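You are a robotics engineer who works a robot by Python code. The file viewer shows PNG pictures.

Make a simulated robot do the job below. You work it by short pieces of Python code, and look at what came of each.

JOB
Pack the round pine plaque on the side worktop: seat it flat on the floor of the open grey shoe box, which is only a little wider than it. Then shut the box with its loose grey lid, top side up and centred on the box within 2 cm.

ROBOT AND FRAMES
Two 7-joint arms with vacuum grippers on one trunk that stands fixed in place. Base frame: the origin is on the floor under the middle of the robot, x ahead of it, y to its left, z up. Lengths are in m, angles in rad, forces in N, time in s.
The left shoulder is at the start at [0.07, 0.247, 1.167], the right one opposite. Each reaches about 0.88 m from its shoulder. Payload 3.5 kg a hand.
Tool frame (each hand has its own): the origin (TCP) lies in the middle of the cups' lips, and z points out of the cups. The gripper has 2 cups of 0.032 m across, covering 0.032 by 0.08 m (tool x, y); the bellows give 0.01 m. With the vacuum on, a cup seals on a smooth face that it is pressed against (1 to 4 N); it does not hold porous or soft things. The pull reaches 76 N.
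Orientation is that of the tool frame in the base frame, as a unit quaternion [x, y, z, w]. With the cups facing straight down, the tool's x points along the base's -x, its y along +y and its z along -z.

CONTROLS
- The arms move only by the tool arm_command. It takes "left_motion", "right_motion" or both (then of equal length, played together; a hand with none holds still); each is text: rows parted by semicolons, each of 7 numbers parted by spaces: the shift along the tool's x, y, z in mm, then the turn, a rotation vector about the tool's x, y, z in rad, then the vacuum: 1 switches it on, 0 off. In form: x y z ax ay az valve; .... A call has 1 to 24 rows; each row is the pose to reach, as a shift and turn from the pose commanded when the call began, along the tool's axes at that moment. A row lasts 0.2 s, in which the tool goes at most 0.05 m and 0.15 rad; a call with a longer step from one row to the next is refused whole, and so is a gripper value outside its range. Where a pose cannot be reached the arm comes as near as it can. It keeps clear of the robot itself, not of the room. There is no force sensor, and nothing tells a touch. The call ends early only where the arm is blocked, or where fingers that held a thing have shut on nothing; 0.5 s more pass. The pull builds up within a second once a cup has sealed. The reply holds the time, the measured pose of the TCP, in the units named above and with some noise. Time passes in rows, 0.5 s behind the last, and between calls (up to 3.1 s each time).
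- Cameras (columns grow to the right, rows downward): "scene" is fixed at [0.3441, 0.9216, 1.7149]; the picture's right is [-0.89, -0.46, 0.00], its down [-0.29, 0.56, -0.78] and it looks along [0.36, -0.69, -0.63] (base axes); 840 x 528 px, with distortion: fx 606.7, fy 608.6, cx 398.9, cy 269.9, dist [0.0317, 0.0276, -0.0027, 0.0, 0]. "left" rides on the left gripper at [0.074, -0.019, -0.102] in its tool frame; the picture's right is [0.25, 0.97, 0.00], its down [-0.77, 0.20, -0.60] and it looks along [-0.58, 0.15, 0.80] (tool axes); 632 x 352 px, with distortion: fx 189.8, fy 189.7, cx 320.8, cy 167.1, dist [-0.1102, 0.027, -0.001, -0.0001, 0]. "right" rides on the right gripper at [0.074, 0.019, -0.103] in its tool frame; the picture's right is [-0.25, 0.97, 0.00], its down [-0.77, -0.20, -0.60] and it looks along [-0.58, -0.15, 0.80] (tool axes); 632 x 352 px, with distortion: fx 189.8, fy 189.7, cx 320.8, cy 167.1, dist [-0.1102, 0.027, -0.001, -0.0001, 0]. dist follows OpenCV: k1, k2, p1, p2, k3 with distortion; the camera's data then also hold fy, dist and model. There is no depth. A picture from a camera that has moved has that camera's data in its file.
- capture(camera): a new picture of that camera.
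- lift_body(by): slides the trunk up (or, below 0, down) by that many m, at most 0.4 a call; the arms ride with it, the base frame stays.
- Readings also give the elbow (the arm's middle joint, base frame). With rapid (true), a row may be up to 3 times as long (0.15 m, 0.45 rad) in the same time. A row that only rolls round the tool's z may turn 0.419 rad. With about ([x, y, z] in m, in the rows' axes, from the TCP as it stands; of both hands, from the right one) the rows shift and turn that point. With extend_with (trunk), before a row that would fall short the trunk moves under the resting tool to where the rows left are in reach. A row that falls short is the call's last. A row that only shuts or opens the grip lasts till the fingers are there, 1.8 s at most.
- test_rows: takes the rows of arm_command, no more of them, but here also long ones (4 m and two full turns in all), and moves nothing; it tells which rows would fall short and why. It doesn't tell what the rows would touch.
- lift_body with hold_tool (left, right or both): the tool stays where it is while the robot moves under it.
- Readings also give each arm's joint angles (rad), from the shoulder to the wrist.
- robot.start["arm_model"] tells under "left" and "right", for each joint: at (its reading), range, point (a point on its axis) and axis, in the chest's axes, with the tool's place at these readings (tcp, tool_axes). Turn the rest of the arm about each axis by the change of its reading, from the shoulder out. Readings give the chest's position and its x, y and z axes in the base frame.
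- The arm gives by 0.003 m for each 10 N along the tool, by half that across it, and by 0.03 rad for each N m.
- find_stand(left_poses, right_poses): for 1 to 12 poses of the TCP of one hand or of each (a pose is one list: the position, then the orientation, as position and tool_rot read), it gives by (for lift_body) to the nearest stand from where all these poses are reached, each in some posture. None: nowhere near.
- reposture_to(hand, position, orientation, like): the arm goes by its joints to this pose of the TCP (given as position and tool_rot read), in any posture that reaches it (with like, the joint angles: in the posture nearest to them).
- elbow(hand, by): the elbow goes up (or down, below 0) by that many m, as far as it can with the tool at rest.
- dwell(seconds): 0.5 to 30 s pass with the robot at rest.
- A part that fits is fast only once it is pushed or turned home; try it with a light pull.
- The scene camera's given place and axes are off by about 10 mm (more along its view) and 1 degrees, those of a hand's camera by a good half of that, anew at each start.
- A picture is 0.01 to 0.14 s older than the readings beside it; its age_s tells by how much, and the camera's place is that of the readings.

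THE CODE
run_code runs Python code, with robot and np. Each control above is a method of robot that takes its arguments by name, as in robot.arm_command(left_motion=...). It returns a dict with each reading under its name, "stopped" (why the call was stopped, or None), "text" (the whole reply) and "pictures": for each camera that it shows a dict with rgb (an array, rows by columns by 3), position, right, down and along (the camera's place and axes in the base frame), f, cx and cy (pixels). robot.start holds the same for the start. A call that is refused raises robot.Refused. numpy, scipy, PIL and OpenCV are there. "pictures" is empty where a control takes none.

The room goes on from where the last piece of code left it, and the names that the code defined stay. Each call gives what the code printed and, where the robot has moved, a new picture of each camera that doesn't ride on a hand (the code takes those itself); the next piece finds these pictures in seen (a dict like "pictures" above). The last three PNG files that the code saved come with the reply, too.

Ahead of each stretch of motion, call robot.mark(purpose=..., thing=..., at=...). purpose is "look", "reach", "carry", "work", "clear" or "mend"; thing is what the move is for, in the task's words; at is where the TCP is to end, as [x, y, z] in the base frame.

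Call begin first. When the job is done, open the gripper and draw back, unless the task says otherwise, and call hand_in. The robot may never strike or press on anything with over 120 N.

Request:
begin()

```text
The code runs in /workdir/runs/start0.
clock: 0.0
left_position: [0.4661, 0.155, 1.2315]
left_tool_rot: [0.001, 1.0, 0.0, 0.0]
left_joint angles: [2.782, 0.244, 0.778, 1.719, 1.068, -1.086, -0.302]
left_elbow: [0.2153, 0.3147, 1.4874]
right_position: [0.3635, -0.5135, 1.199]
right_tool_rot: [0.0, 1.0, 0.001, 0.0]
right_joint angles: [2.634, -0.086, -1.314, 1.824, -1.068, -0.979, -0.29]
right_elbow: [0.2503, -0.2468, 1.4783]
trunk travel left (down, up): [-0.663, 0.177]
chest position: [-0.0003, 0.001, 1.1677]
chest axes: [[1.0, 0.0, -0.0001], [0.0, 1.0, 0.0001], [0.0001, -0.0001, 1.0]]
at 0 s; pictures: scene
```

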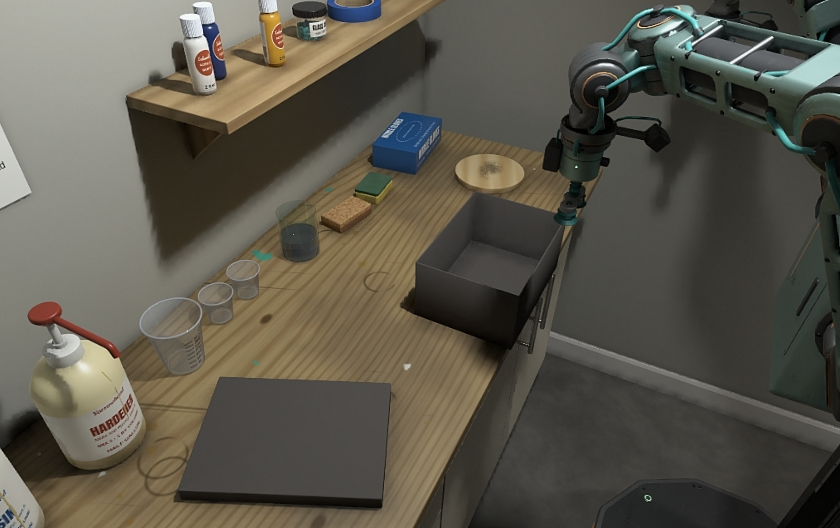

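```python
from PIL import Image
import cv2
print({k:v for k,v in robot.start.items() if k not in ('pictures',)})
P0={}
for c in ['scene','left','right']:
    r=robot.capture(camera=c)
    p=r['pictures'][c]; P0[c]=p
    print(c,{k:v for k,v in p.items() if k!='rgb'})
    im=Image.fromarray(p['rgb']); im=im.resize((im.width*2,im.height*2),Image.LANCZOS); im.save(f'{c}0.png')
```

```text
{'stopped': None, 'text': 'clock: 0.0\nleft_position: [0.4661, 0.155, 1.2315]\nleft_tool_rot: [0.001, 1.0, 0.0, 0.0]\nleft_joint angles: [2.782, 0.244, 0.778, 1.719, 1.068, -1.086, -0.302]\nleft_elbow: [0.2153, 0.3147, 1.4874]\nright_position: [0.3635, -0.5135, 1.199]\nright_tool_rot: [0.0, 1.0, 0.001, 0.0]\nright_joint angles: [2.634, -0.086, -1.314, 1.824, -1.068, -0.979, -0.29]\nright_elbow: [0.2503, -0.2468, 1.4783]\ntrunk travel left (down, up): [-0.663, 0.177]\nchest position: [-0.0003, 0.001, 1.1677]\nchest axes: [[1.0, 0.0, -0.0001], [0.0, 1.0, 0.0001], [0.0001, -0.0001, 1.0]]', 'clock': 0.0, 'left_position': [0.4661, 0.155, 1.2315], 'left_tool_rot': [0.001, 1.0, 0.0, 0.0], 'left_joint angles': [2.782, 0.244, 0.778, 1.719, 1.068, -1.086, -0.302], 'left_elbow': [0.2153, 0.3147, 1.4874], 'right_position': [0.3635, -0.5135, 1.199], 'right_tool_rot': [0.0, 1.0, 0.001, 0.0], 'right_joint angles': [2.634, -0.086, -1.314, 1.824, -1.068, -0.979, -0.29], 'right_elbow': [0.2503, -0.2468, 1.4783], 'trunk travel left (down, up)': [-0.663, 0.177], 'chest position': [-0.0003, 0.001, 1.1677], 'chest axes': [[1.0, 0.0, -0.0001], [0.0, 1.0, 0.0001], [0.0001, -0.0001, 1.0]], 'arm_model': {'left': {'at': [2.78153, 0.24435, 0.77754, 1.7188, 1.06744, -1.08559, -0.30264], 'range': [[-1.15192, 2.96706], [-0.40143, 2.56563], [-2.56563, 2.56563], [0.03491, 2.51327], [-1.46608, 1.46608], [-2.00713, 2.00713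], [-3.00197, 3.00197]], 'point': [[0.0699, 0.1743, 0.0001], [0.0699, 0.2468, 0.0001], [0.1065, 0.2727, 0.0974], [0.2145, 0.3121, 0.3216], [0.3995, 0.1349, 0.2915], [0.4651, 0.1554, 0.2553], [0.4652, 0.1554, 0.2003]], 'axis': [[0.0, -1.0, 0.0001], [-0.9359, 0.0, 0.3522], [-0.3417, -0.2421, -0.9081], [0.5959, 0.6914, -0.4085], [0.4451, 0.1391, 0.8846], [0.2981, -0.9545, 0.0001], [-0.0001, 0.0001, 1.0]], 'slides': [False, False, False, False, False, False, False], 'tcp': [0.4652, 0.1554, 0.0653], 'tool_axes': [[-1.0, 0.0, -0.0001], [0.0, 1.0, -0.0001], [0.0001, -0.0001, -1.0]]}, 'right': {'at': [2.63405, -0.08535, -1.31353, 1.82457, -1.06867, -0.97913, -0.2899], 'range': [[-1.15192, 2.96706], [-0.40143, 2.56563], [-2.56563, 2.56563], [0.03491, 2.51327], [-1.46608, 1.46608], [-2.00713, 2.00713], [-3.00197, 3.00197]], 'point': [[0.0699, -0.1741, 0.0001], [0.0699, -0.2466, 0.0001], [0.1218, -0.2375, 0.0934], [0.251, -0.2461, 0.3096], [0.3015, -0.4954, 0.2666], [0.3633, -0.5138, 0.2233], [0.3633, -0.5138, 0.1683]], 'axis': [[0.0, -1.0, 0.0001], [0.874, 0.0, -0.4859], [0.4841, 0.0853, 0.8708], [0.8347, 0.2534, -0.4889], [-0.5345, 0.1594, -0.83], [-0.2857, -0.9583, -0.0001], [0.0, 0.0001, -1.0]], 'slides': [False, False, False, False, False, False, False], 'tcp': [0.3633, -0.5138, 0.0333], 'tool_axes': [[-1.0, -0.0001, 0.0], [-0.0001, 1.0, 0.0001], [0.0, 0.0001, -1.0]]}}}
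scene {'position': array([0.3441, 0.9216, 1.7149]), 'right': array([-0.8868, -0.4622,  0.    ]), 'down': array([-0.2896,  0.5555, -0.7795]), 'along': array([ 0.3603, -0.6912, -0.6265]), 'f': 606.7, 'cx': 398.9, 'cy': 269.9, 'fy': 608.6, 'dist': array([ 0.0317,  0.0276, -0.0027,  0.    ,  0.    ]), 'model': 'radial', 'age_s': 0.037}
left {'position': array([0.3935, 0.1371, 1.3366]), 'right': array([-2.524e-01,  9.676e-01,  4.000e-04]), 'down': array([0.7713, 0.2009, 0.6039]), 'along': array([ 0.5843,  0.1527, -0.797 ]), 'f': 189.8, 'cx': 320.8, 'cy': 167.1, 'fy': 189.7, 'dist': array([-1.102e-01,  2.700e-02, -1.000e-03, -1.000e-04,  0.000e+00]), 'model': 'radial', 'age_s': 0.045}
right {'position': array([ 0.2887, -0.4951,  1.3014]), 'right': array([2.536e-01, 9.673e-01, 3.000e-04]), 'down': array([ 0.7707, -0.2023,  0.6042]), 'along': array([ 0.5845, -0.153 , -0.7968]), 'f': 189.8, 'cx': 320.8, 'cy': 167.1, 'fy': 189.7, 'dist': array([-1.102e-01,  2.700e-02, -1.000e-03, -1.000e-04,  0.000e+00]), 'model': 'radial', 'age_s': 0.035}
at 0 s; pictures: scene0.png, left0.png, right0.png
```

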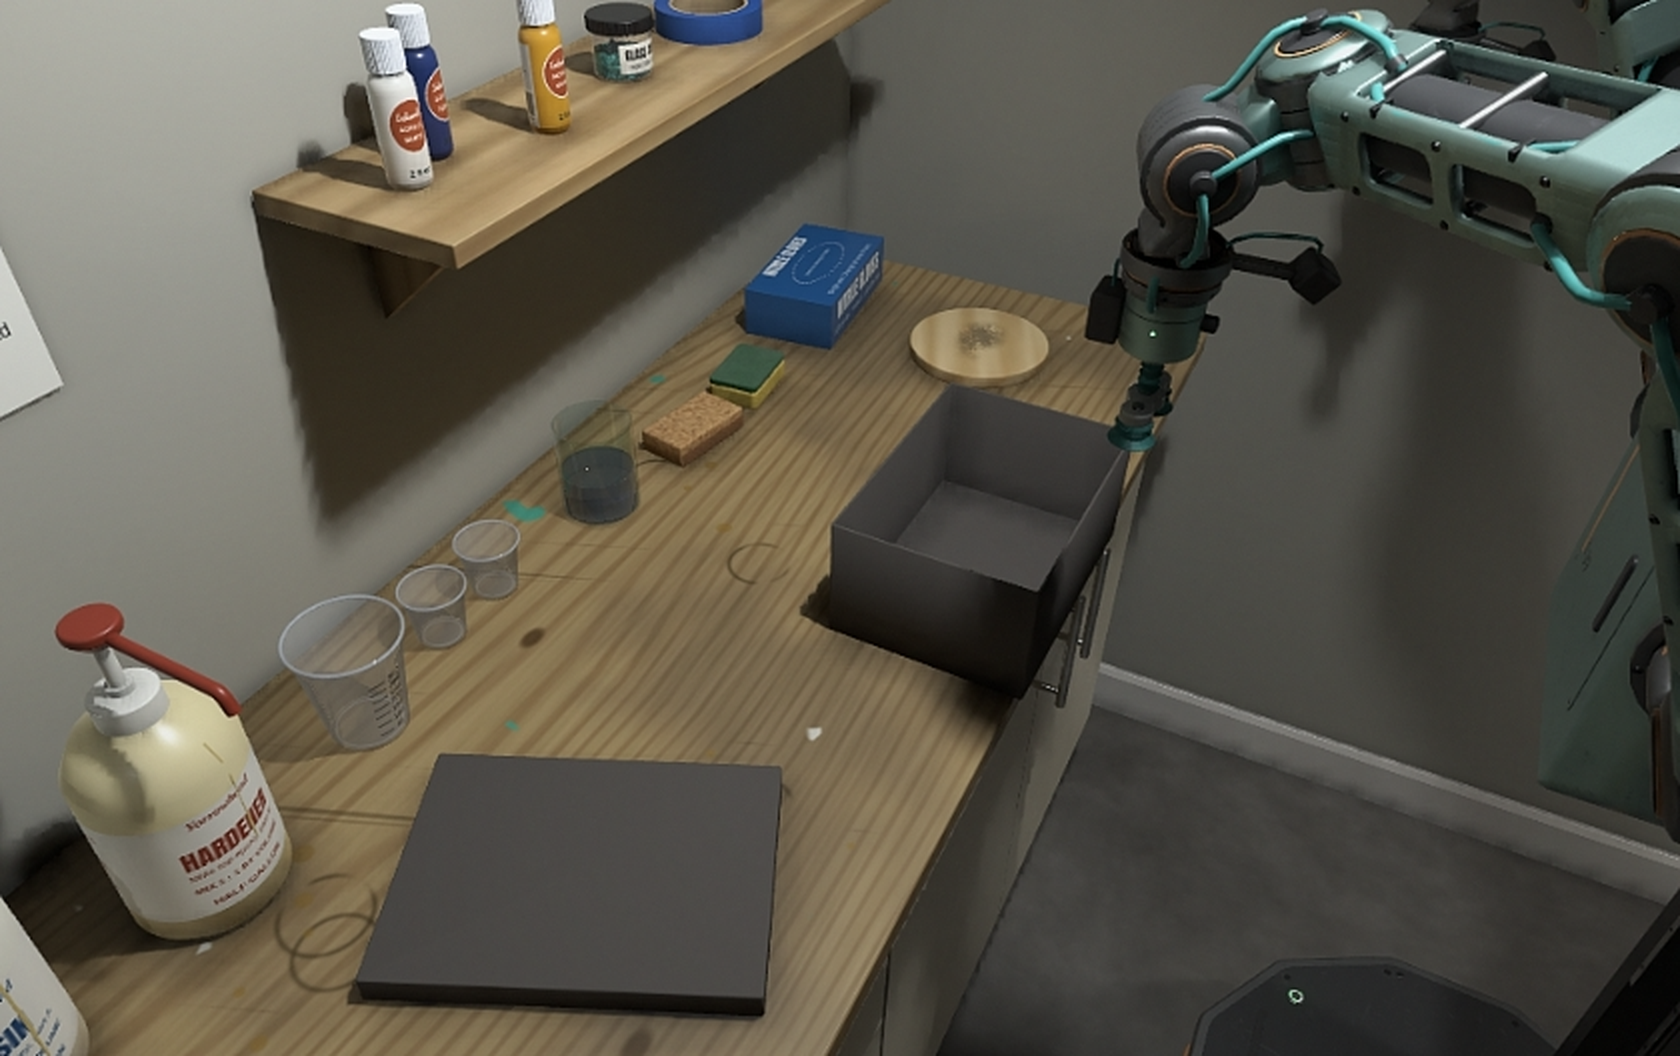

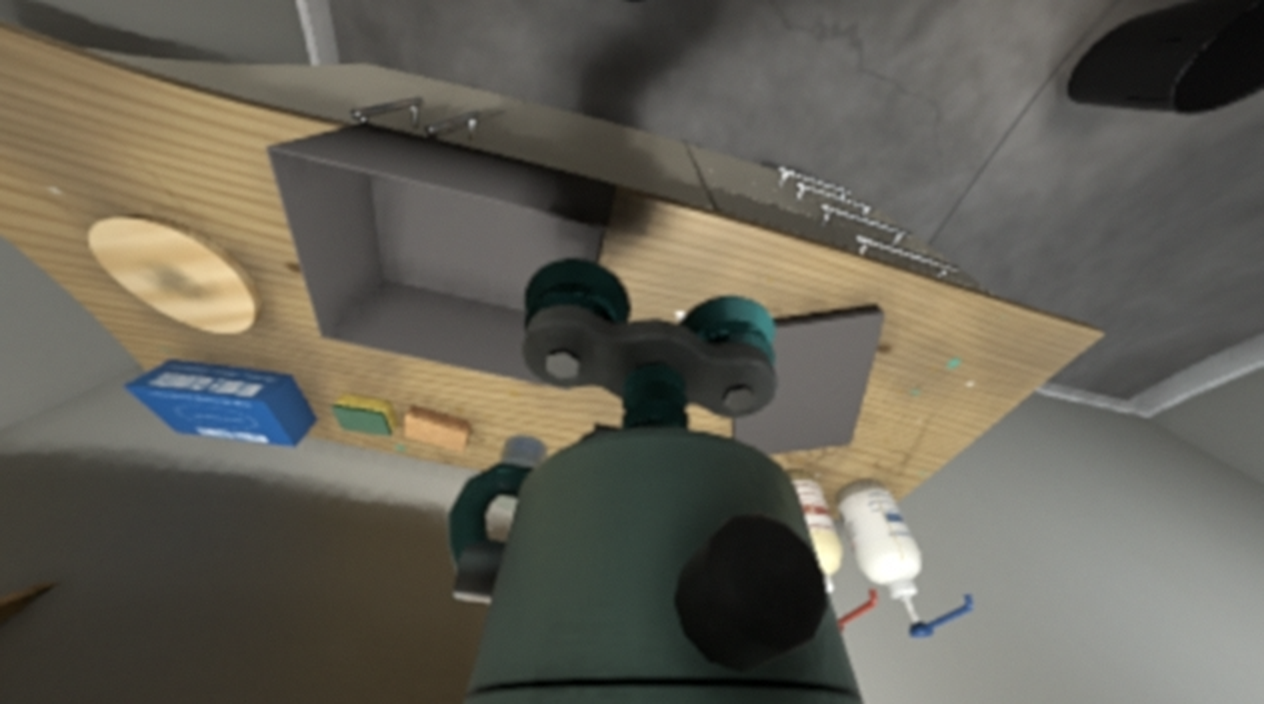

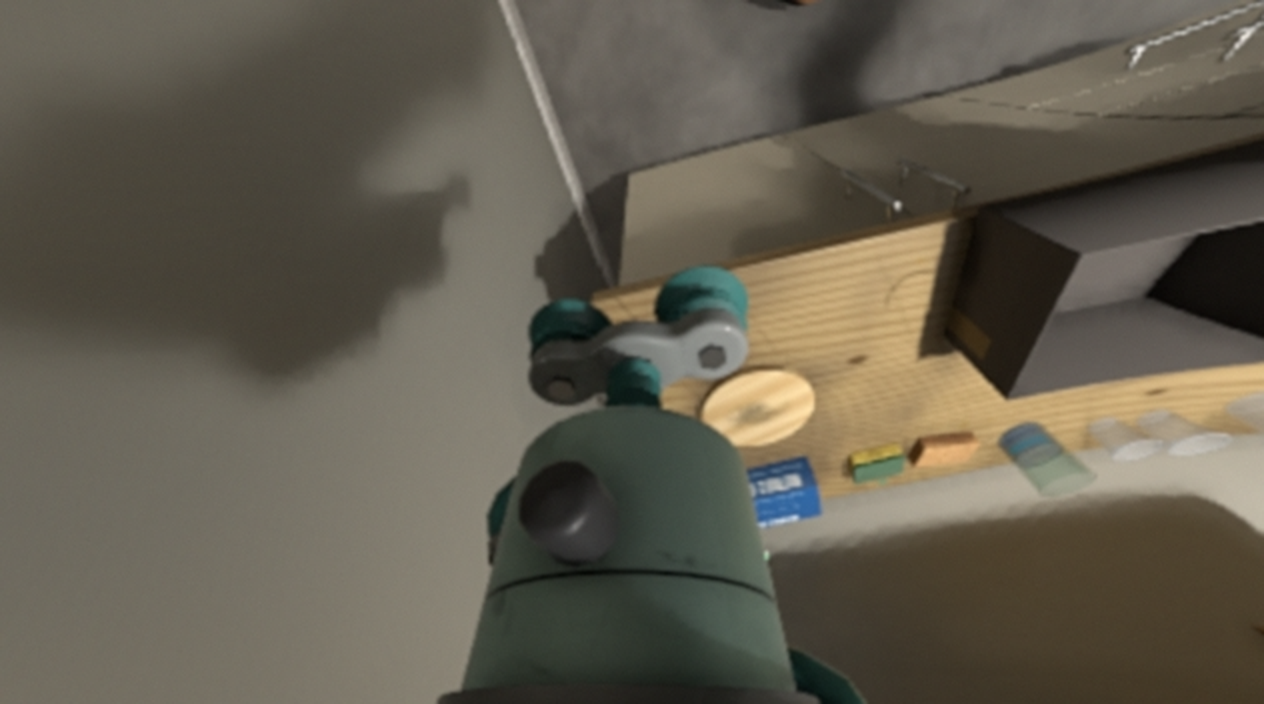

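```python
def crop(p,x0,y0,x1,y1,s,name,grid=10,gain=1.0,gamma=1.0):
    a=p['rgb'][y0:y1,x0:x1].astype(np.float32)/255
    a=(np.clip(a*gain,0,1)**gamma*255).astype(np.uint8)
    im=cv2.resize(a,None,fx=s,fy=s,interpolation=cv2.INTER_CUBIC)
    im=np.ascontiguousarray(im)
    if grid:
        for x in range((x0//grid+1)*grid,x1,grid):
            X=int((x-x0+0.5)*s); cv2.line(im,(X,0),(X,8),(255,0,0),1); cv2.putText(im,str(x),(X-12,20),cv2.FONT_HERSHEY_SIMPLEX,0.35,(255,255,0),1)
        for y in range((y0//grid+1)*grid,y1,grid):
            Y=int((y-y0+0.5)*s); cv2.line(im,(0,Y),(8,Y),(255,0,0),1); cv2.putText(im,str(y),(10,Y+4),cv2.FONT_HERSHEY_SIMPLEX,0.35,(255,255,0),1)
    Image.fromarray(im).save(name)
def avgcap(c,n=6):
    ps=[robot.capture(camera=c)['pictures'][c] for i in range(n)]
    p=dict(ps[-1]); p['rgb']=np.mean([q['rgb'] for q in ps],0).round().astype(np.uint8)
    for k in ['position','right','down','along']: p[k]=np.mean([q[k] for q in ps],0)
    return p
for c in P0: P0[c]=avgcap(c)
crop(P0['scene'],445,140,535,205,12,'a.png')
crop(P0['left'],30,95,145,180,10,'b.png')
crop(P0['right'],340,175,420,235,12,'c.png')
```

```text
at 0 s; pictures: a.png, b.png, c.png
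```

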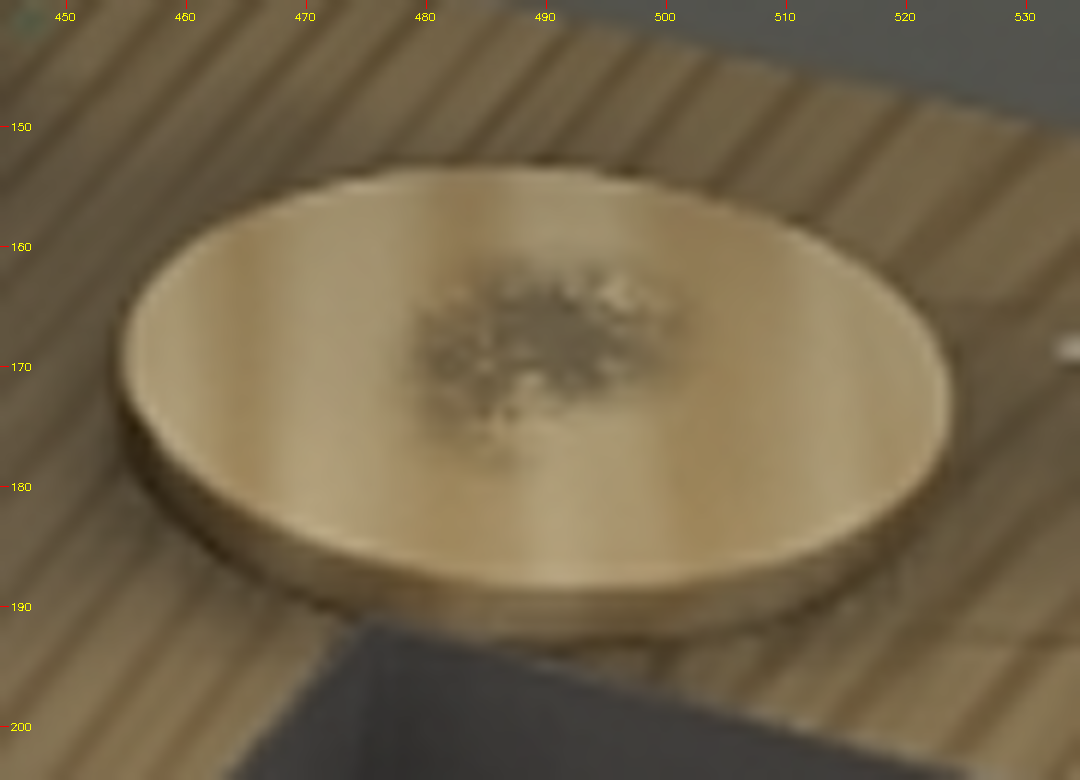

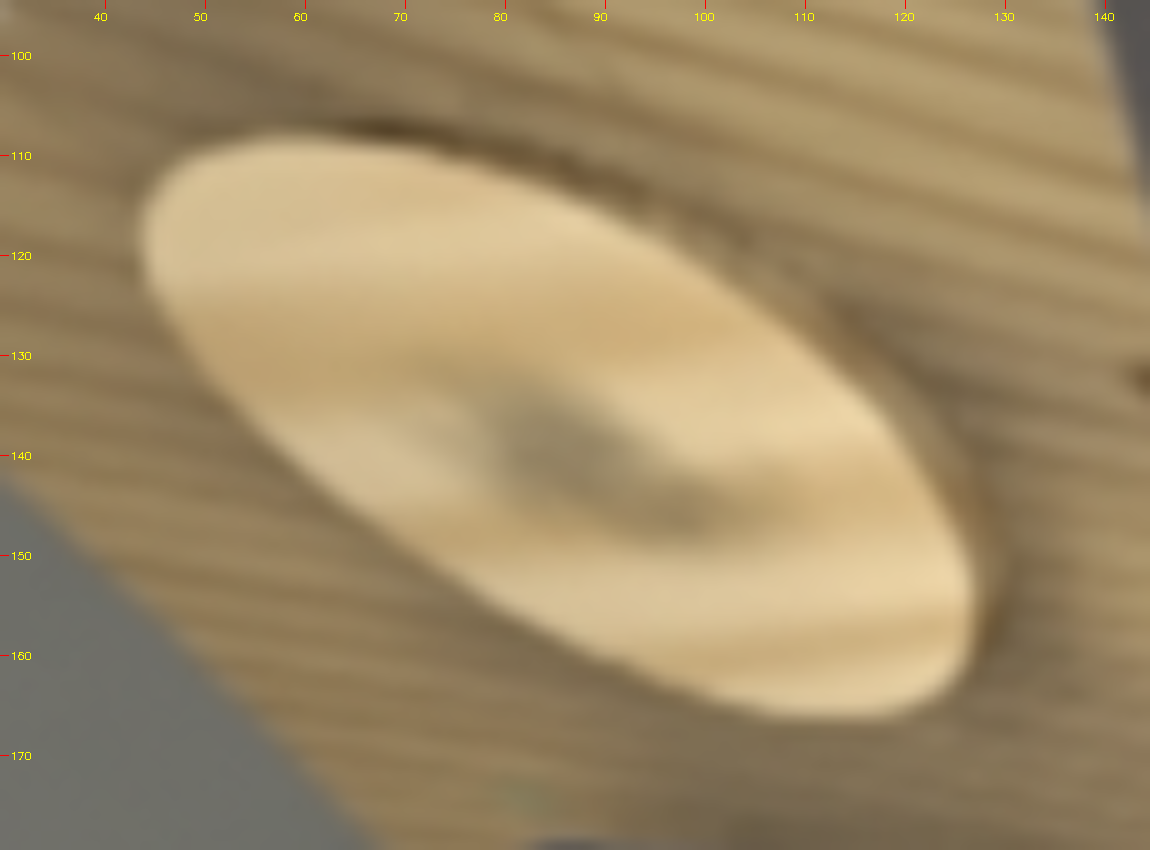

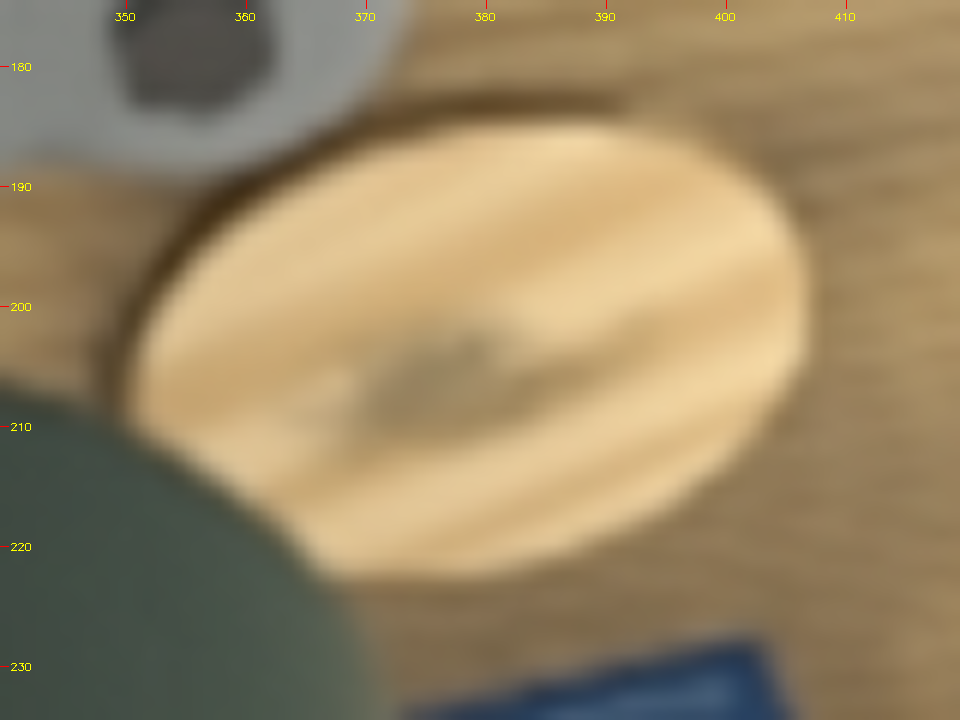

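```python
crop(P0['scene'],395,180,585,360,6,'a.png',gain=1.5,gamma=0.7)
crop(P0['left'],125,50,325,200,6,'b.png',gain=1.2,gamma=0.8)
crop(P0['right'],460,60,632,210,7,'c.png',gain=1.2,gamma=0.8)
```

```text
at 0 s; pictures: a.png, b.png, c.png
```

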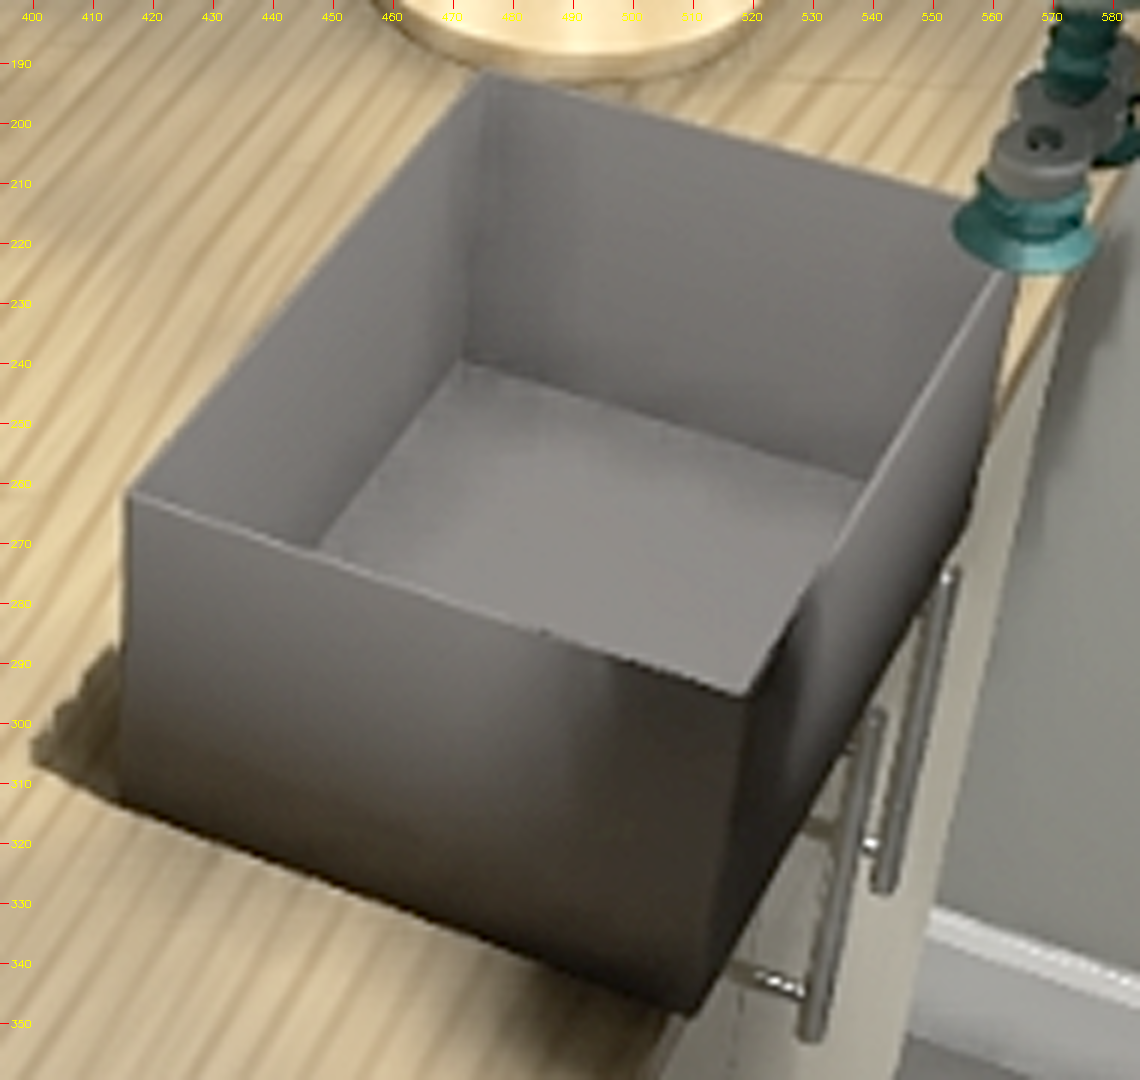

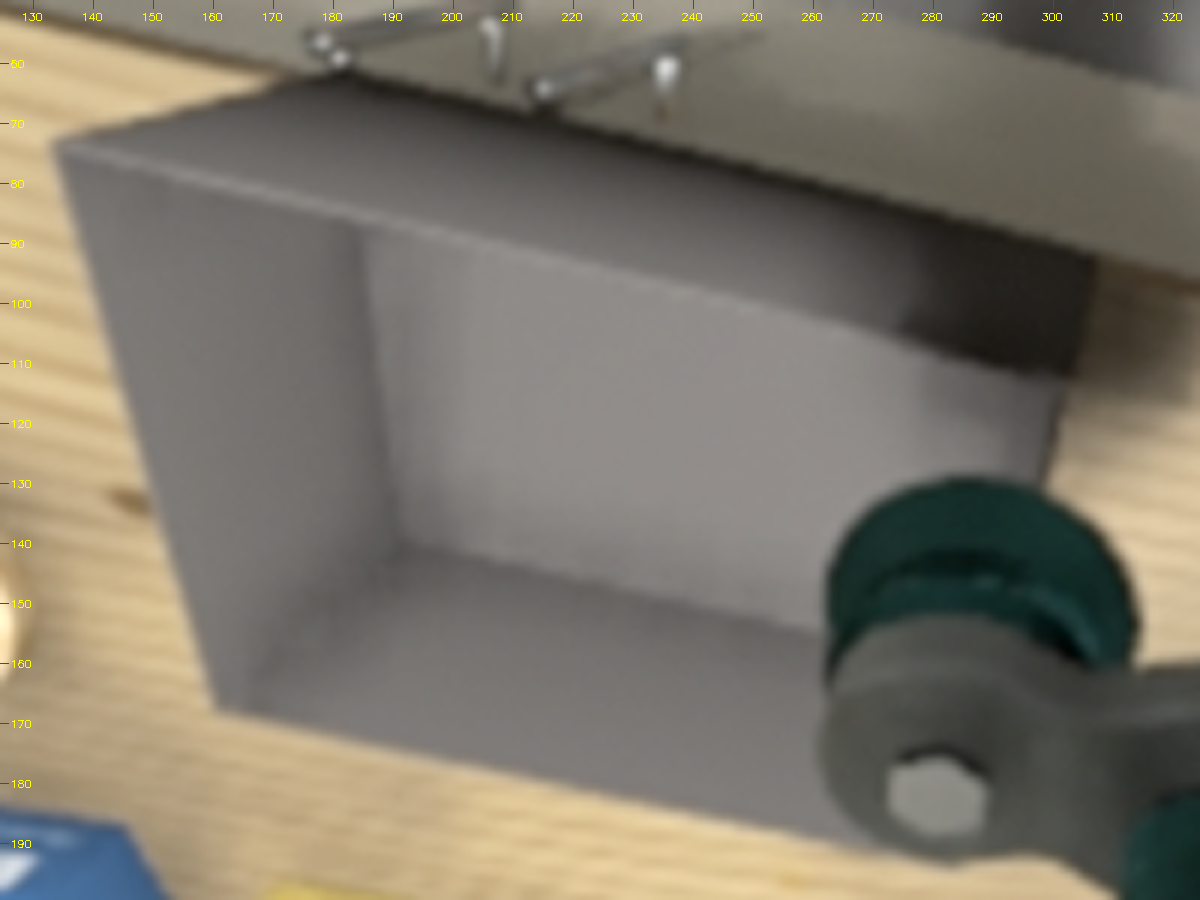

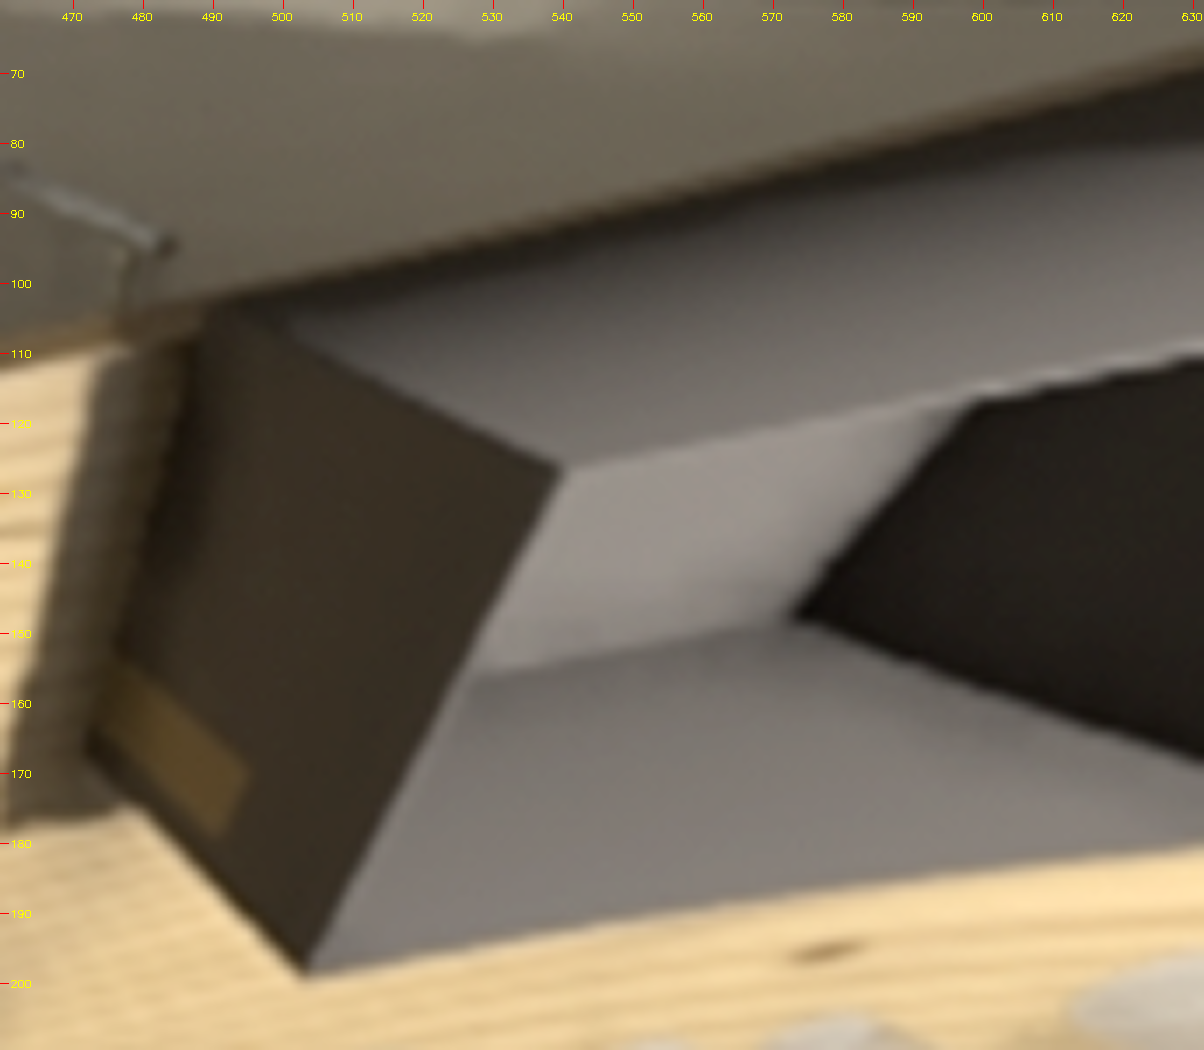

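```python
from scipy.spatial.transform import Rotation as Rot
from scipy.optimize import least_squares
def camR(p):
    M=np.array([p['right'],p['down'],p['along']]).T
    u,s,vt=np.linalg.svd(M); return u@vt
def Kof(p): return np.array([[p['f'],0,p['cx']],[0,p['fy'],p['cy']],[0,0,1]])
def undist(p,uv):
    uv=np.atleast_2d(np.array(uv,float))
    xd=(uv[:,0]-p['cx'])/p['f']; yd=(uv[:,1]-p['cy'])/p['fy']
    k1,k2,p1,p2,k3=p['dist']; x=xd.copy(); y=yd.copy()
    for i in range(200):
        r2=x*x+y*y; k=1+k1*r2+k2*r2*r2+k3*r2**3
        ex=x*k+2*p1*x*y+p2*(r2+2*x*x)-xd; ey=y*k+p1*(r2+2*y*y)+2*p2*x*y-yd
        x-=0.5*ex; y-=0.5*ey
    return np.c_[x,y,np.ones(len(x))]
def ray(p,uv):
    d=undist(p,uv)@camR(p).T; return d/np.linalg.norm(d,axis=1,keepdims=True)
def proj(p,X):
    X=np.atleast_2d(X); c=(X-p['position'])@camR(p); x=c[:,0]/c[:,2]; y=c[:,1]/c[:,2]
    k1,k2,p1,p2,k3=p['dist']; r2=x*x+y*y; k=1+k1*r2+k2*r2*r2+k3*r2**3
    return np.c_[p['f']*(x*k+2*p1*x*y+p2*(r2+2*x*x))+p['cx'],p['fy']*(y*k+p1*(r2+2*y*y)+2*p2*x*y)+p['cy']]
def onz(p,uv,z):
    d=ray(p,uv); t=(z-p['position'][2])/d[:,2]; return p['position']+d*t[:,None]
def tri(obs):
    A=np.zeros((3,3)); b=np.zeros(3)
    for p,uv in obs:
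        d=ray(p,uv)[0]; M=np.eye(3)-np.outer(d,d); A+=M; b+=M@p['position']
    X=np.linalg.solve(A,b)
    return X,[ (proj(p,X)[0]-uv).round(1) for p,uv in obs]
S,L,Rr=P0['scene'],P0['left'],P0['right']
np.set_printoptions(precision=4,suppress=True,linewidth=150)
print('far(+x) -y top',tri([(S,(475,191)),(L,(160.3,167.7)),(Rr,(503,199))]))
print('near -y top',tri([(L,(133.5,73.3)),(Rr,(540,126.3))]))
print('near +y top',tri([(S,(518.5,295.3)),(L,(303.5,112.8))]))
print('near +y bot',tri([(S,(510.3,349.3)),(L,(307.5,92))]))
print('far -y bot',tri([(S,(472,239.5)),(L,(191,140)),(Rr,(472,167))]))
print('near -y bot',tri([(S,(556,266)),(L,(180,61)),(Rr,(489,103))]))
print('plaque patch',tri([(S,(490.5,168)),(L,(85,140)),(Rr,(376,207))]))
print('white speck',tri([(S,(407,366.5)),(L,(340,157))]))
crop(P0['scene'],165,365,410,520,5,'a.png',gain=1.5,gamma=0.7)
crop(P0['left'],330,135,500,240,7,'b.png',gain=1.2,gamma=0.8)
```

```text
far(+x) -y top (array([ 0.7131, -0.1488,  1.0226]), [array([1.8, 3.3]), array([ 0.5, -1. ]), array([0.4, 4.4])])
near -y top (array([ 0.5124, -0.1481,  1.019 ]), [array([ 0.7, -2.4]), array([-0.2,  2.3])])
near +y top (array([0.5189, 0.1384, 1.0327]), [array([2.3, 1.7]), array([-0.9,  2.7])])
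near +y bot (array([0.5188, 0.1381, 0.9028]), [array([1.6, 1. ]), array([-0.4,  1.5])])
far -y bot (array([ 0.7111, -0.1483,  0.8962]), [array([1.1, 2.9]), array([-0.4, -1.6]), array([0.5, 3.6])])
near -y bot (array([ 0.5142, -0.1495,  0.8936]), [array([2. , 1.9]), array([-0.3, -0.3]), array([-0.1,  2.7])])
plaque patch (array([ 0.7792, -0.4446,  0.914 ]), [array([1.6, 2.6]), array([0.6, 0.2]), array([-0.1,  2.6])])
white speck (array([0.6687, 0.2629, 0.9015]), [array([1.2, 1.3]), array([-0.4,  1. ])])
at 0 s; pictures: a.png, b.png
```

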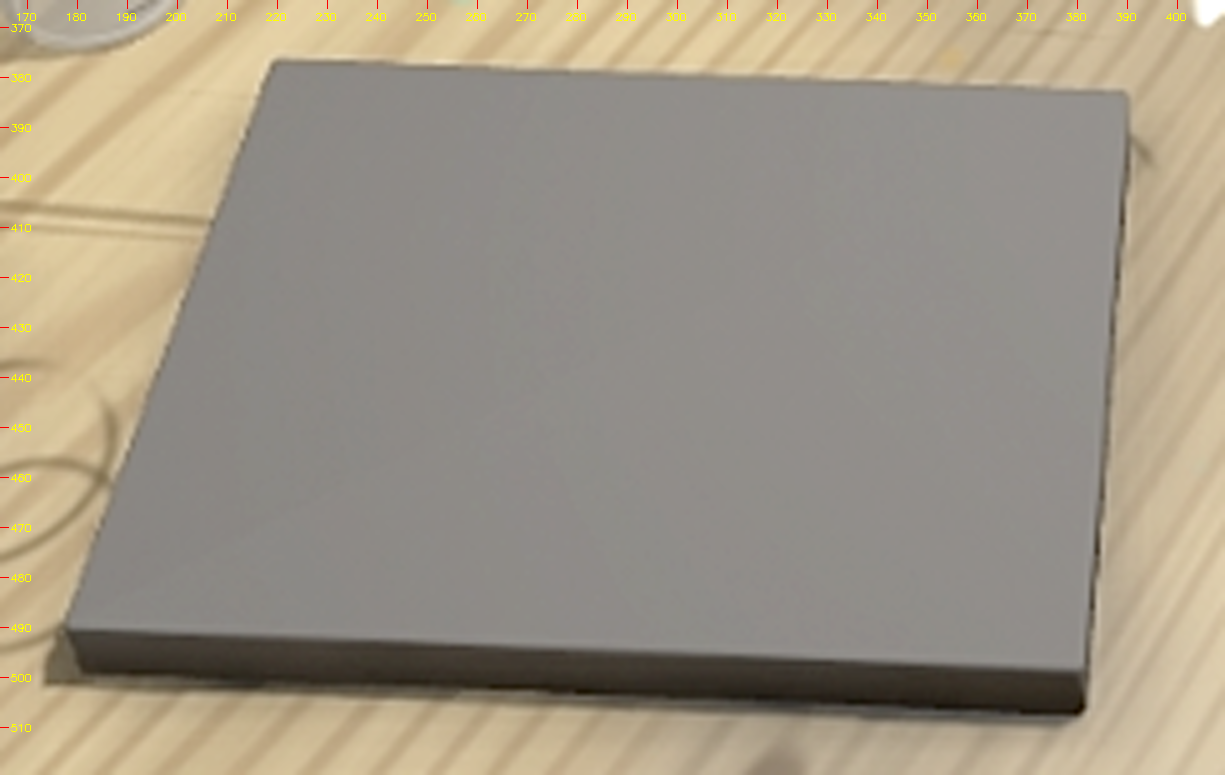

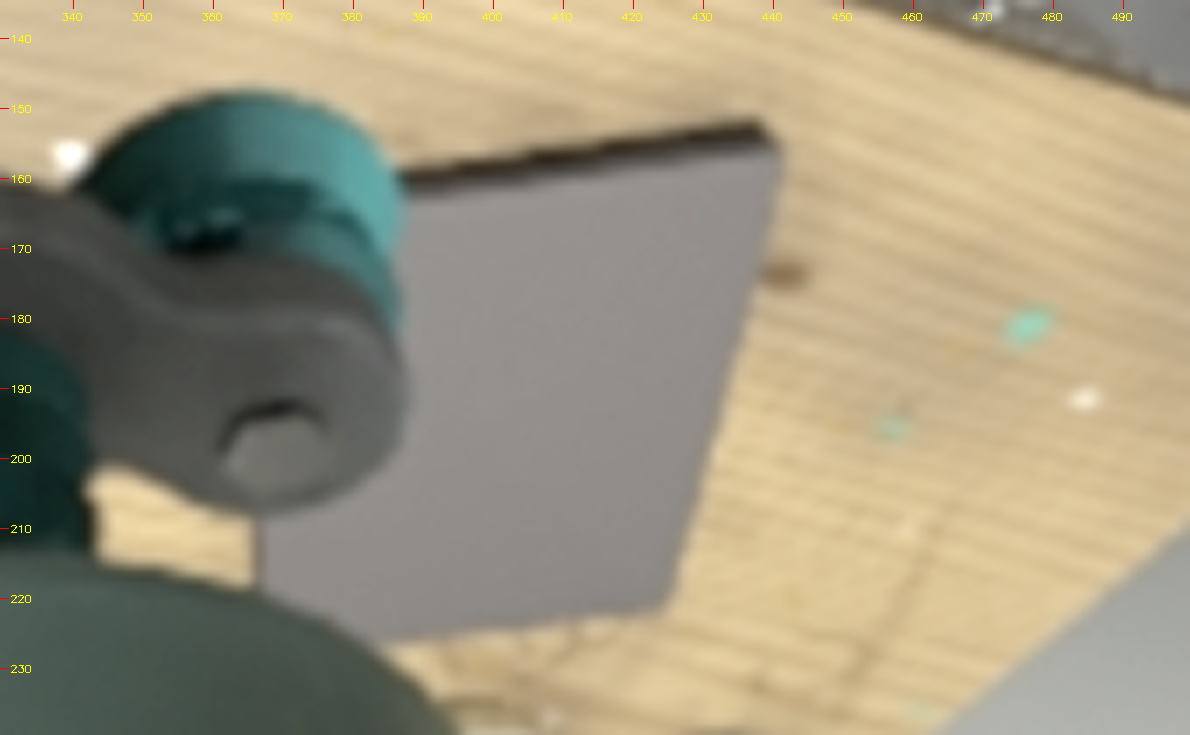

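```python
from scipy.ndimage import map_coordinates, gaussian_filter
# parameters
par=dict(zt=0.9,bx=0.615,by=-0.005,byaw=0.0,bw=0.2,bl=0.287,bh=0.125,
         lx=0.77,ly=0.47,lyaw=-1.15,lw=0.21,ll=0.30,lh=0.025,
         px=0.78,py=-0.44,pr=0.085,ph=0.015)
for c in ['scene','left','right']:
    for i in range(6): par[f'{c}{i}']=0.0
def corr(p,c,q):
    R0=camR(p); R=R0@Rot.from_rotvec([q[f'{c}{i}'] for i in (3,4,5)]).as_matrix()
    o=dict(p); o['position']=p['position']+R0@np.array([q[f'{c}{i}'] for i in range(3)])
    o['right'],o['down'],o['along']=R.T
    return o
def Rz(a): return np.array([[np.cos(a),-np.sin(a),0],[np.sin(a),np.cos(a),0],[0,0,1]])
def boxpt(q,a,b,c,inset=0):
    a,b,c=np.broadcast_arrays(np.atleast_1d(a),b,c)
    return np.c_[a*(q['bw']/2-inset),b*(q['bl']/2-inset),c*q['bh']]@Rz(q['byaw']).T+[q['bx'],q['by'],q['zt']]
def lidpt(q,a,b,c):
    a,b,c=np.broadcast_arrays(np.atleast_1d(a),b,c)
    return np.c_[a*q['lw']/2,b*q['ll']/2,c*q['lh']]@Rz(q['lyaw']).T+[q['lx'],q['ly'],q['zt']]
def plqpt(q,t,c=1):
    t=np.atleast_1d(t); return np.c_[q['px']+q['pr']*np.cos(t),q['py']+q['pr']*np.sin(t),np.full(len(t),q['zt']+c*q['ph'])]
pts=[('scene',S,lambda q:boxpt(q,1,-1,1),(475,191)),('left',L,lambda q:boxpt(q,1,-1,1),(160.3,167.7)),('right',Rr,lambda q:boxpt(q,1,-1,1),(503,199)),
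('left',L,lambda q:boxpt(q,-1,-1,1),(133.5,73.3)),('right',Rr,lambda q:boxpt(q,-1,-1,1),(540,126.3)),
('scene',S,lambda q:boxpt(q,-1,1,1),(518.5,295.3)),('left',L,lambda q:boxpt(q,-1,1,1),(303.5,112.8)),
('scene',S,lambda q:boxpt(q,-1,1,0),(510.3,349.3)),('left',L,lambda q:boxpt(q,-1,1,0),(307.5,92)),
('scene',S,lambda q:boxpt(q,1,1,1),(415.3,261.5)),('scene',S,lambda q:boxpt(q,1,1,0),(414.5,313)),
('right',Rr,lambda q:boxpt(q,1,-1,0),(472,167)),
('scene',S,lambda q:boxpt(q,-1,-1,0),(556,266)),('left',L,lambda q:boxpt(q,-1,-1,0),(180,61)),('right',Rr,lambda q:boxpt(q,-1,-1,0),(489,103)),
('scene',S,lambda q:lidpt(q,1,1,1),(219.3,376.4)),('scene',S,lambda q:lidpt(q,1,-1,1),(390.3,382.8)),
('scene',S,lambda q:lidpt(q,-1,1,1),(177.7,490)),('scene',S,lambda q:lidpt(q,-1,-1,1),(381.5,498.7)),
('scene',S,lambda q:lidpt(q,-1,1,0),(181.5,499)),('scene',S,lambda q:lidpt(q,-1,-1,0),(381.5,507.5)),
('left',L,lambda q:lidpt(q,-1,-1,1),(441.5,155.3)),('left',L,lambda q:lidpt(q,-1,1,1),(425,222)),('left',L,lambda q:lidpt(q,-1,-1,0),(438,151.5)),
]
def prior(q):
    r=[]
    for c,sp,sa in [('scene',0.008,np.radians(0.7)),('left',0.004,np.radians(0.4)),('right',0.004,np.radians(0.4))]:
        r+= [q[f'{c}0']/sp,q[f'{c}1']/sp,q[f'{c}2']/sp/1.5]+[q[f'{c}{i}']/sa for i in (3,4,5)]
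    return np.array(r)
def fit(par,resf,keys=None):
    keys=keys or list(par)
    def f(x):
        q=dict(par); q.update(zip(keys,x)); return resf(q)
    s=least_squares(f,[par[k] for k in keys],loss='soft_l1',f_scale=2.0,x_scale=0.01)
    q=dict(par); q.update(zip(keys,s.x))
    cov=np.linalg.pinv(s.jac.T@s.jac)
    return q,dict(zip(keys,np.sqrt(np.diag(cov)))),s
def ptres(q,pts): return np.concatenate([(proj(corr(p,c,q),f(q))[0]-uv) for c,p,f,uv in pts])
q1,sd,s=fit(par,lambda q:np.r_[ptres(q,pts)/0.6,prior(q)],[k for k in par if k[0]!='p'])
for k in sd: print(k,round(q1[k],4),round(sd[k],4))
print(ptres(q1,pts).reshape(-1,2).round(1).tolist())
```

```text
zt 0.896 0.0061
bx 0.6146 0.0047
by -0.0036 0.0036
byaw -0.0123 0.0053
bw 0.1981 0.0018
bl 0.2797 0.0026
bh 0.128 0.0015
lx 0.751 0.0056
ly 0.4868 0.0057
lyaw -1.1362 0.0058
lw 0.2107 0.0022
ll 0.2901 0.003
lh 0.0235 0.0013
scene0 0.0037 0.0061
scene1 0.0086 0.0062
scene2 -0.0005 0.0088
scene3 -0.0002 0.0046
scene4 0.0 0.0048
scene5 -0.0037 0.0044
left0 -0.0006 0.0034
left1 -0.0014 0.0033
left2 0.0064 0.0052
left3 0.004 0.0044
left4 -0.0014 0.0043
left5 -0.0018 0.0044
right0 0.0 0.0038
right1 0.0035 0.0037
right2 -0.0079 0.0055
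right3 -0.0029 0.005
right4 0.0001 0.0058
right5 0.0091 0.0065
[[0.2, -0.1], [0.1, 0.4], [-0.1, 0.1], [-0.4, -0.6], [0.1, -0.0], [0.4, 0.8], [-0.4, 0.3], [-0.2, -0.8], [0.1, 0.3], [0.4, 0.3], [-0.2, 0.4], [-0.4, 0.4], [-0.4, -0.6], [1.3, 0.1], [0.3, -0.2], [0.3, 0.0], [-0.0, 0.1], [-0.1, 0.0], [-0.1, -0.3], [-0.3, 0.1], [0.1, -0.0], [0.3, 0.4], [-0.1, -0.7], [-0.3, -0.5]]
at 0 s; pictures: none, as the robot has not moved
```

```python
def edgepts(p,pc,curve,ts,w=3.0,minmag=4,sig=0.6,sign=0):
    """p raw picture, pc corrected cam, curve(ts)->3D. returns ts, measured uv"""
    img=np.stack([gaussian_filter(p['rgb'][...,k].astype(float),sig) for k in range(3)],-1)
    uv=proj(pc,curve(ts)); uv2=proj(pc,curve(ts+1e-4)); tg=uv2-uv; tg/=np.linalg.norm(tg,axis=1,keepdims=True); n=np.c_[-tg[:,1],tg[:,0]]
    ss=np.arange(-w,w+1e-6,0.1); out=[];T=[]
    H,W=img.shape[:2]
    for t,a,nn in zip(ts,uv,n):
        if not(w+1<a[0]<W-w-2 and w+1<a[1]<H-w-2): continue
        xy=a+ss[:,None]*nn
        x0,y0=np.maximum(np.floor(xy.min(0)).astype(int)-4,0); x1,y1=np.ceil(xy.max(0)).astype(int)+5
        v=np.stack([map_coordinates(img[y0:y1,x0:x1,k],[xy[:,1]-y0,xy[:,0]-x0],order=3,mode='nearest') for k in range(3)],-1)
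        gr=np.gradient(v,0.1,axis=0)
        g=np.linalg.norm(gr,axis=1)/np.sqrt(3) if sign==0 else sign*gr.mean(1)
        i=g.argmax()
        if g[i]<minmag or i<2 or i>len(ss)-3: continue
        out.append(xy[i]); T.append(t)
    return np.array(T),np.array(out).reshape(-1,2)
def edgeres(q,E):
    r=[]
    for c,p,f,ts,uv,sg in E:
        if len(ts)==0: continue
        pc=corr(p,c,q); a=proj(pc,f(q,ts)); tg=proj(pc,f(q,ts+1e-4))-a; tg/=np.linalg.norm(tg,axis=1,keepdims=True)
        r.append(((a-uv)*np.c_[-tg[:,1],tg[:,0]]).sum(1)/sg)
    return np.concatenate(r)
def seg(fn,A,B,**k):
    A=np.array(A,float);B=np.array(B,float)
    return lambda q,t: fn(q,*(A+np.asarray(t)[:,None]*(B-A)).T,**k)
def show(p,c,q,curves,box,s,name,E=[],gain=1.0,gamma=0.8):
    x0,y0,x1,y1=box
    a=(np.clip(p['rgb'][y0:y1,x0:x1]/255*gain,0,1)**gamma*255).astype(np.uint8)
    im=np.ascontiguousarray(cv2.resize(a,None,fx=s,fy=s,interpolation=cv2.INTER_CUBIC)); pc=corr(p,c,q)
    for X in curves:
        uv=(proj(pc,X)-[x0,y0]+0.5)*s
        cv2.polylines(im,[np.clip(uv,-1e4,1e4).round().astype(np.int32)],False,(255,0,0),1,cv2.LINE_AA)
    for e in E:
        if e[1] is p:
            for u in (e[4]-[x0,y0]+0.5)*s: cv2.circle(im,tuple(int(v) for v in u.round()),2,(0,255,0),-1)
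    Image.fromarray(im).save(name)
def wire(fn,q,**k):
    t=np.linspace(0,1,30); C=[(-1,-1),(1,-1),(1,1),(-1,1)]; o=[]
    for i in range(4):
        a,b=C[i],C[(i+1)%4]
        o+=[seg(fn,(*a,0),(*b,0),**k)(q,t),seg(fn,(*a,1),(*b,1),**k)(q,t),seg(fn,(*a,0),(*a,1),**k)(q,t)]
    return o
def pose(r,h): return np.array(r[h+'_position']),Rot.from_quat(r[h+'_tool_rot']).as_matrix()
rs=[robot.capture(camera='left') for i in range(10)]
print(np.array([r['left_position']+r['left_tool_rot']+r['right_position']+r['right_tool_rot'] for r in rs]))
print(np.array([np.r_[r['pictures']['left']['position'],r['pictures']['left']['along']] for r in rs]))
def cup(T,s,t): t=np.atleast_1d(t); return np.c_[0.016*np.cos(t),s*0.024+0.016*np.sin(t),0*t]@T[1].T+T[0]
TL=pose(rs[0],'left'); TR=pose(rs[0],'right'); tt=np.linspace(0,2*np.pi,80)
X=onz(corr(S,'scene',q1),[(454.7,169),(523.8,173),(485,153.2),(493,188.5)],0.911); print(X)
q1['px'],q1['py']=X.mean(0)[:2]
allc=lambda q:wire(boxpt,q)+wire(lidpt,q)+[plqpt(q,tt),plqpt(q,tt,0)]
show(S,'scene',q1,allc(q1)+[cup(TL,1,tt),cup(TL,-1,tt)],(400,130,620,360),5,'a.png')
show(L,'left',q1,allc(q1)+[cup(TL,1,tt),cup(TL,-1,tt)],(30,40,460,250),4,'b.png')
show(Rr,'right',q1,allc(q1)+[cup(TR,1,tt),cup(TR,-1,tt)],(250,60,632,250),4,'c.png')
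```

```text
Traceback (most recent call last):
  File "code6", line 48, in <module>
    print(np.array([r['left_position']+r['left_tool_rot']+r['right_position']+r['right_tool_rot'] for r in rs]))
                    ~^^^^^^^^^^^^^^^^^
KeyError: 'left_position'
at 0 s; pictures: none, as the robot has not moved
```

```python
print({k:v for k,v in rs[0].items() if k!='pictures'})
print(np.array([np.r_[r['pictures']['left']['position'],r['pictures']['left']['along']] for r in rs]))
def cup(T,s,t): t=np.atleast_1d(t); return np.c_[0.016*np.cos(t),s*0.024+0.016*np.sin(t),0*t]@T[1].T+T[0]
TL=pose(robot.start,'left'); TR=pose(robot.start,'right'); tt=np.linspace(0,2*np.pi,80)
for T,p in((TL,L),(TR,Rr)): print((p['position']-T[0])@T[1], '\n',(T[1].T@camR(p)).T)
X=onz(corr(S,'scene',q1),[(454.7,169),(523.8,173),(485,153.2),(493,188.5)],0.911); print(X)
q1['px'],q1['py']=X.mean(0)[:2]
allc=lambda q:wire(boxpt,q)+wire(lidpt,q)+[plqpt(q,tt),plqpt(q,tt,0)]
show(S,'scene',q1,allc(q1)+[cup(TL,1,tt),cup(TL,-1,tt)],(400,130,620,360),5,'a.png')
show(L,'left',q1,allc(q1)+[cup(TL,1,tt),cup(TL,-1,tt)],(30,40,460,250),4,'b.png')
show(Rr,'right',q1,allc(q1)+[cup(TR,1,tt),cup(TR,-1,tt)],(250,60,632,250),4,'c.png')
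```

```text
{'stopped': None, 'text': 'taken', 'taken': ''}
[[ 0.3935  0.1371  1.3366  0.5843  0.1527 -0.797 ]
 [ 0.3935  0.1371  1.3366  0.5843  0.1527 -0.797 ]
 [ 0.3935  0.1371  1.3366  0.5843  0.1527 -0.797 ]
 [ 0.3935  0.1371  1.3366  0.5843  0.1527 -0.797 ]
 [ 0.3935  0.1371  1.3366  0.5843  0.1527 -0.797 ]
 [ 0.3935  0.1371  1.3366  0.5843  0.1527 -0.797 ]
 [ 0.3935  0.1371  1.3366  0.5843  0.1527 -0.797 ]
 [ 0.3935  0.1371  1.3366  0.5843  0.1527 -0.797 ]
 [ 0.3935  0.1371  1.3366  0.5843  0.1527 -0.797 ]
 [ 0.3935  0.1371  1.3366  0.5843  0.1527 -0.797 ]]
[ 0.0726 -0.018  -0.1051] 
 [[ 0.2543  0.9671 -0.0004]
 [-0.7709  0.2025 -0.6039]
 [-0.584   0.1539  0.797 ]]
[ 0.0748  0.0186 -0.1024] 
 [[-0.2536  0.9673  0.0016]
 [-0.7707 -0.2011 -0.6046]
 [-0.5845 -0.1546  0.7965]]
[[ 0.8629 -0.3979  0.911 ]
 [ 0.6951 -0.4624  0.911 ]
 [ 0.8241 -0.5162  0.911 ]
 [ 0.7385 -0.3528  0.911 ]]
at 0 s; pictures: a.png, b.png, c.png
```

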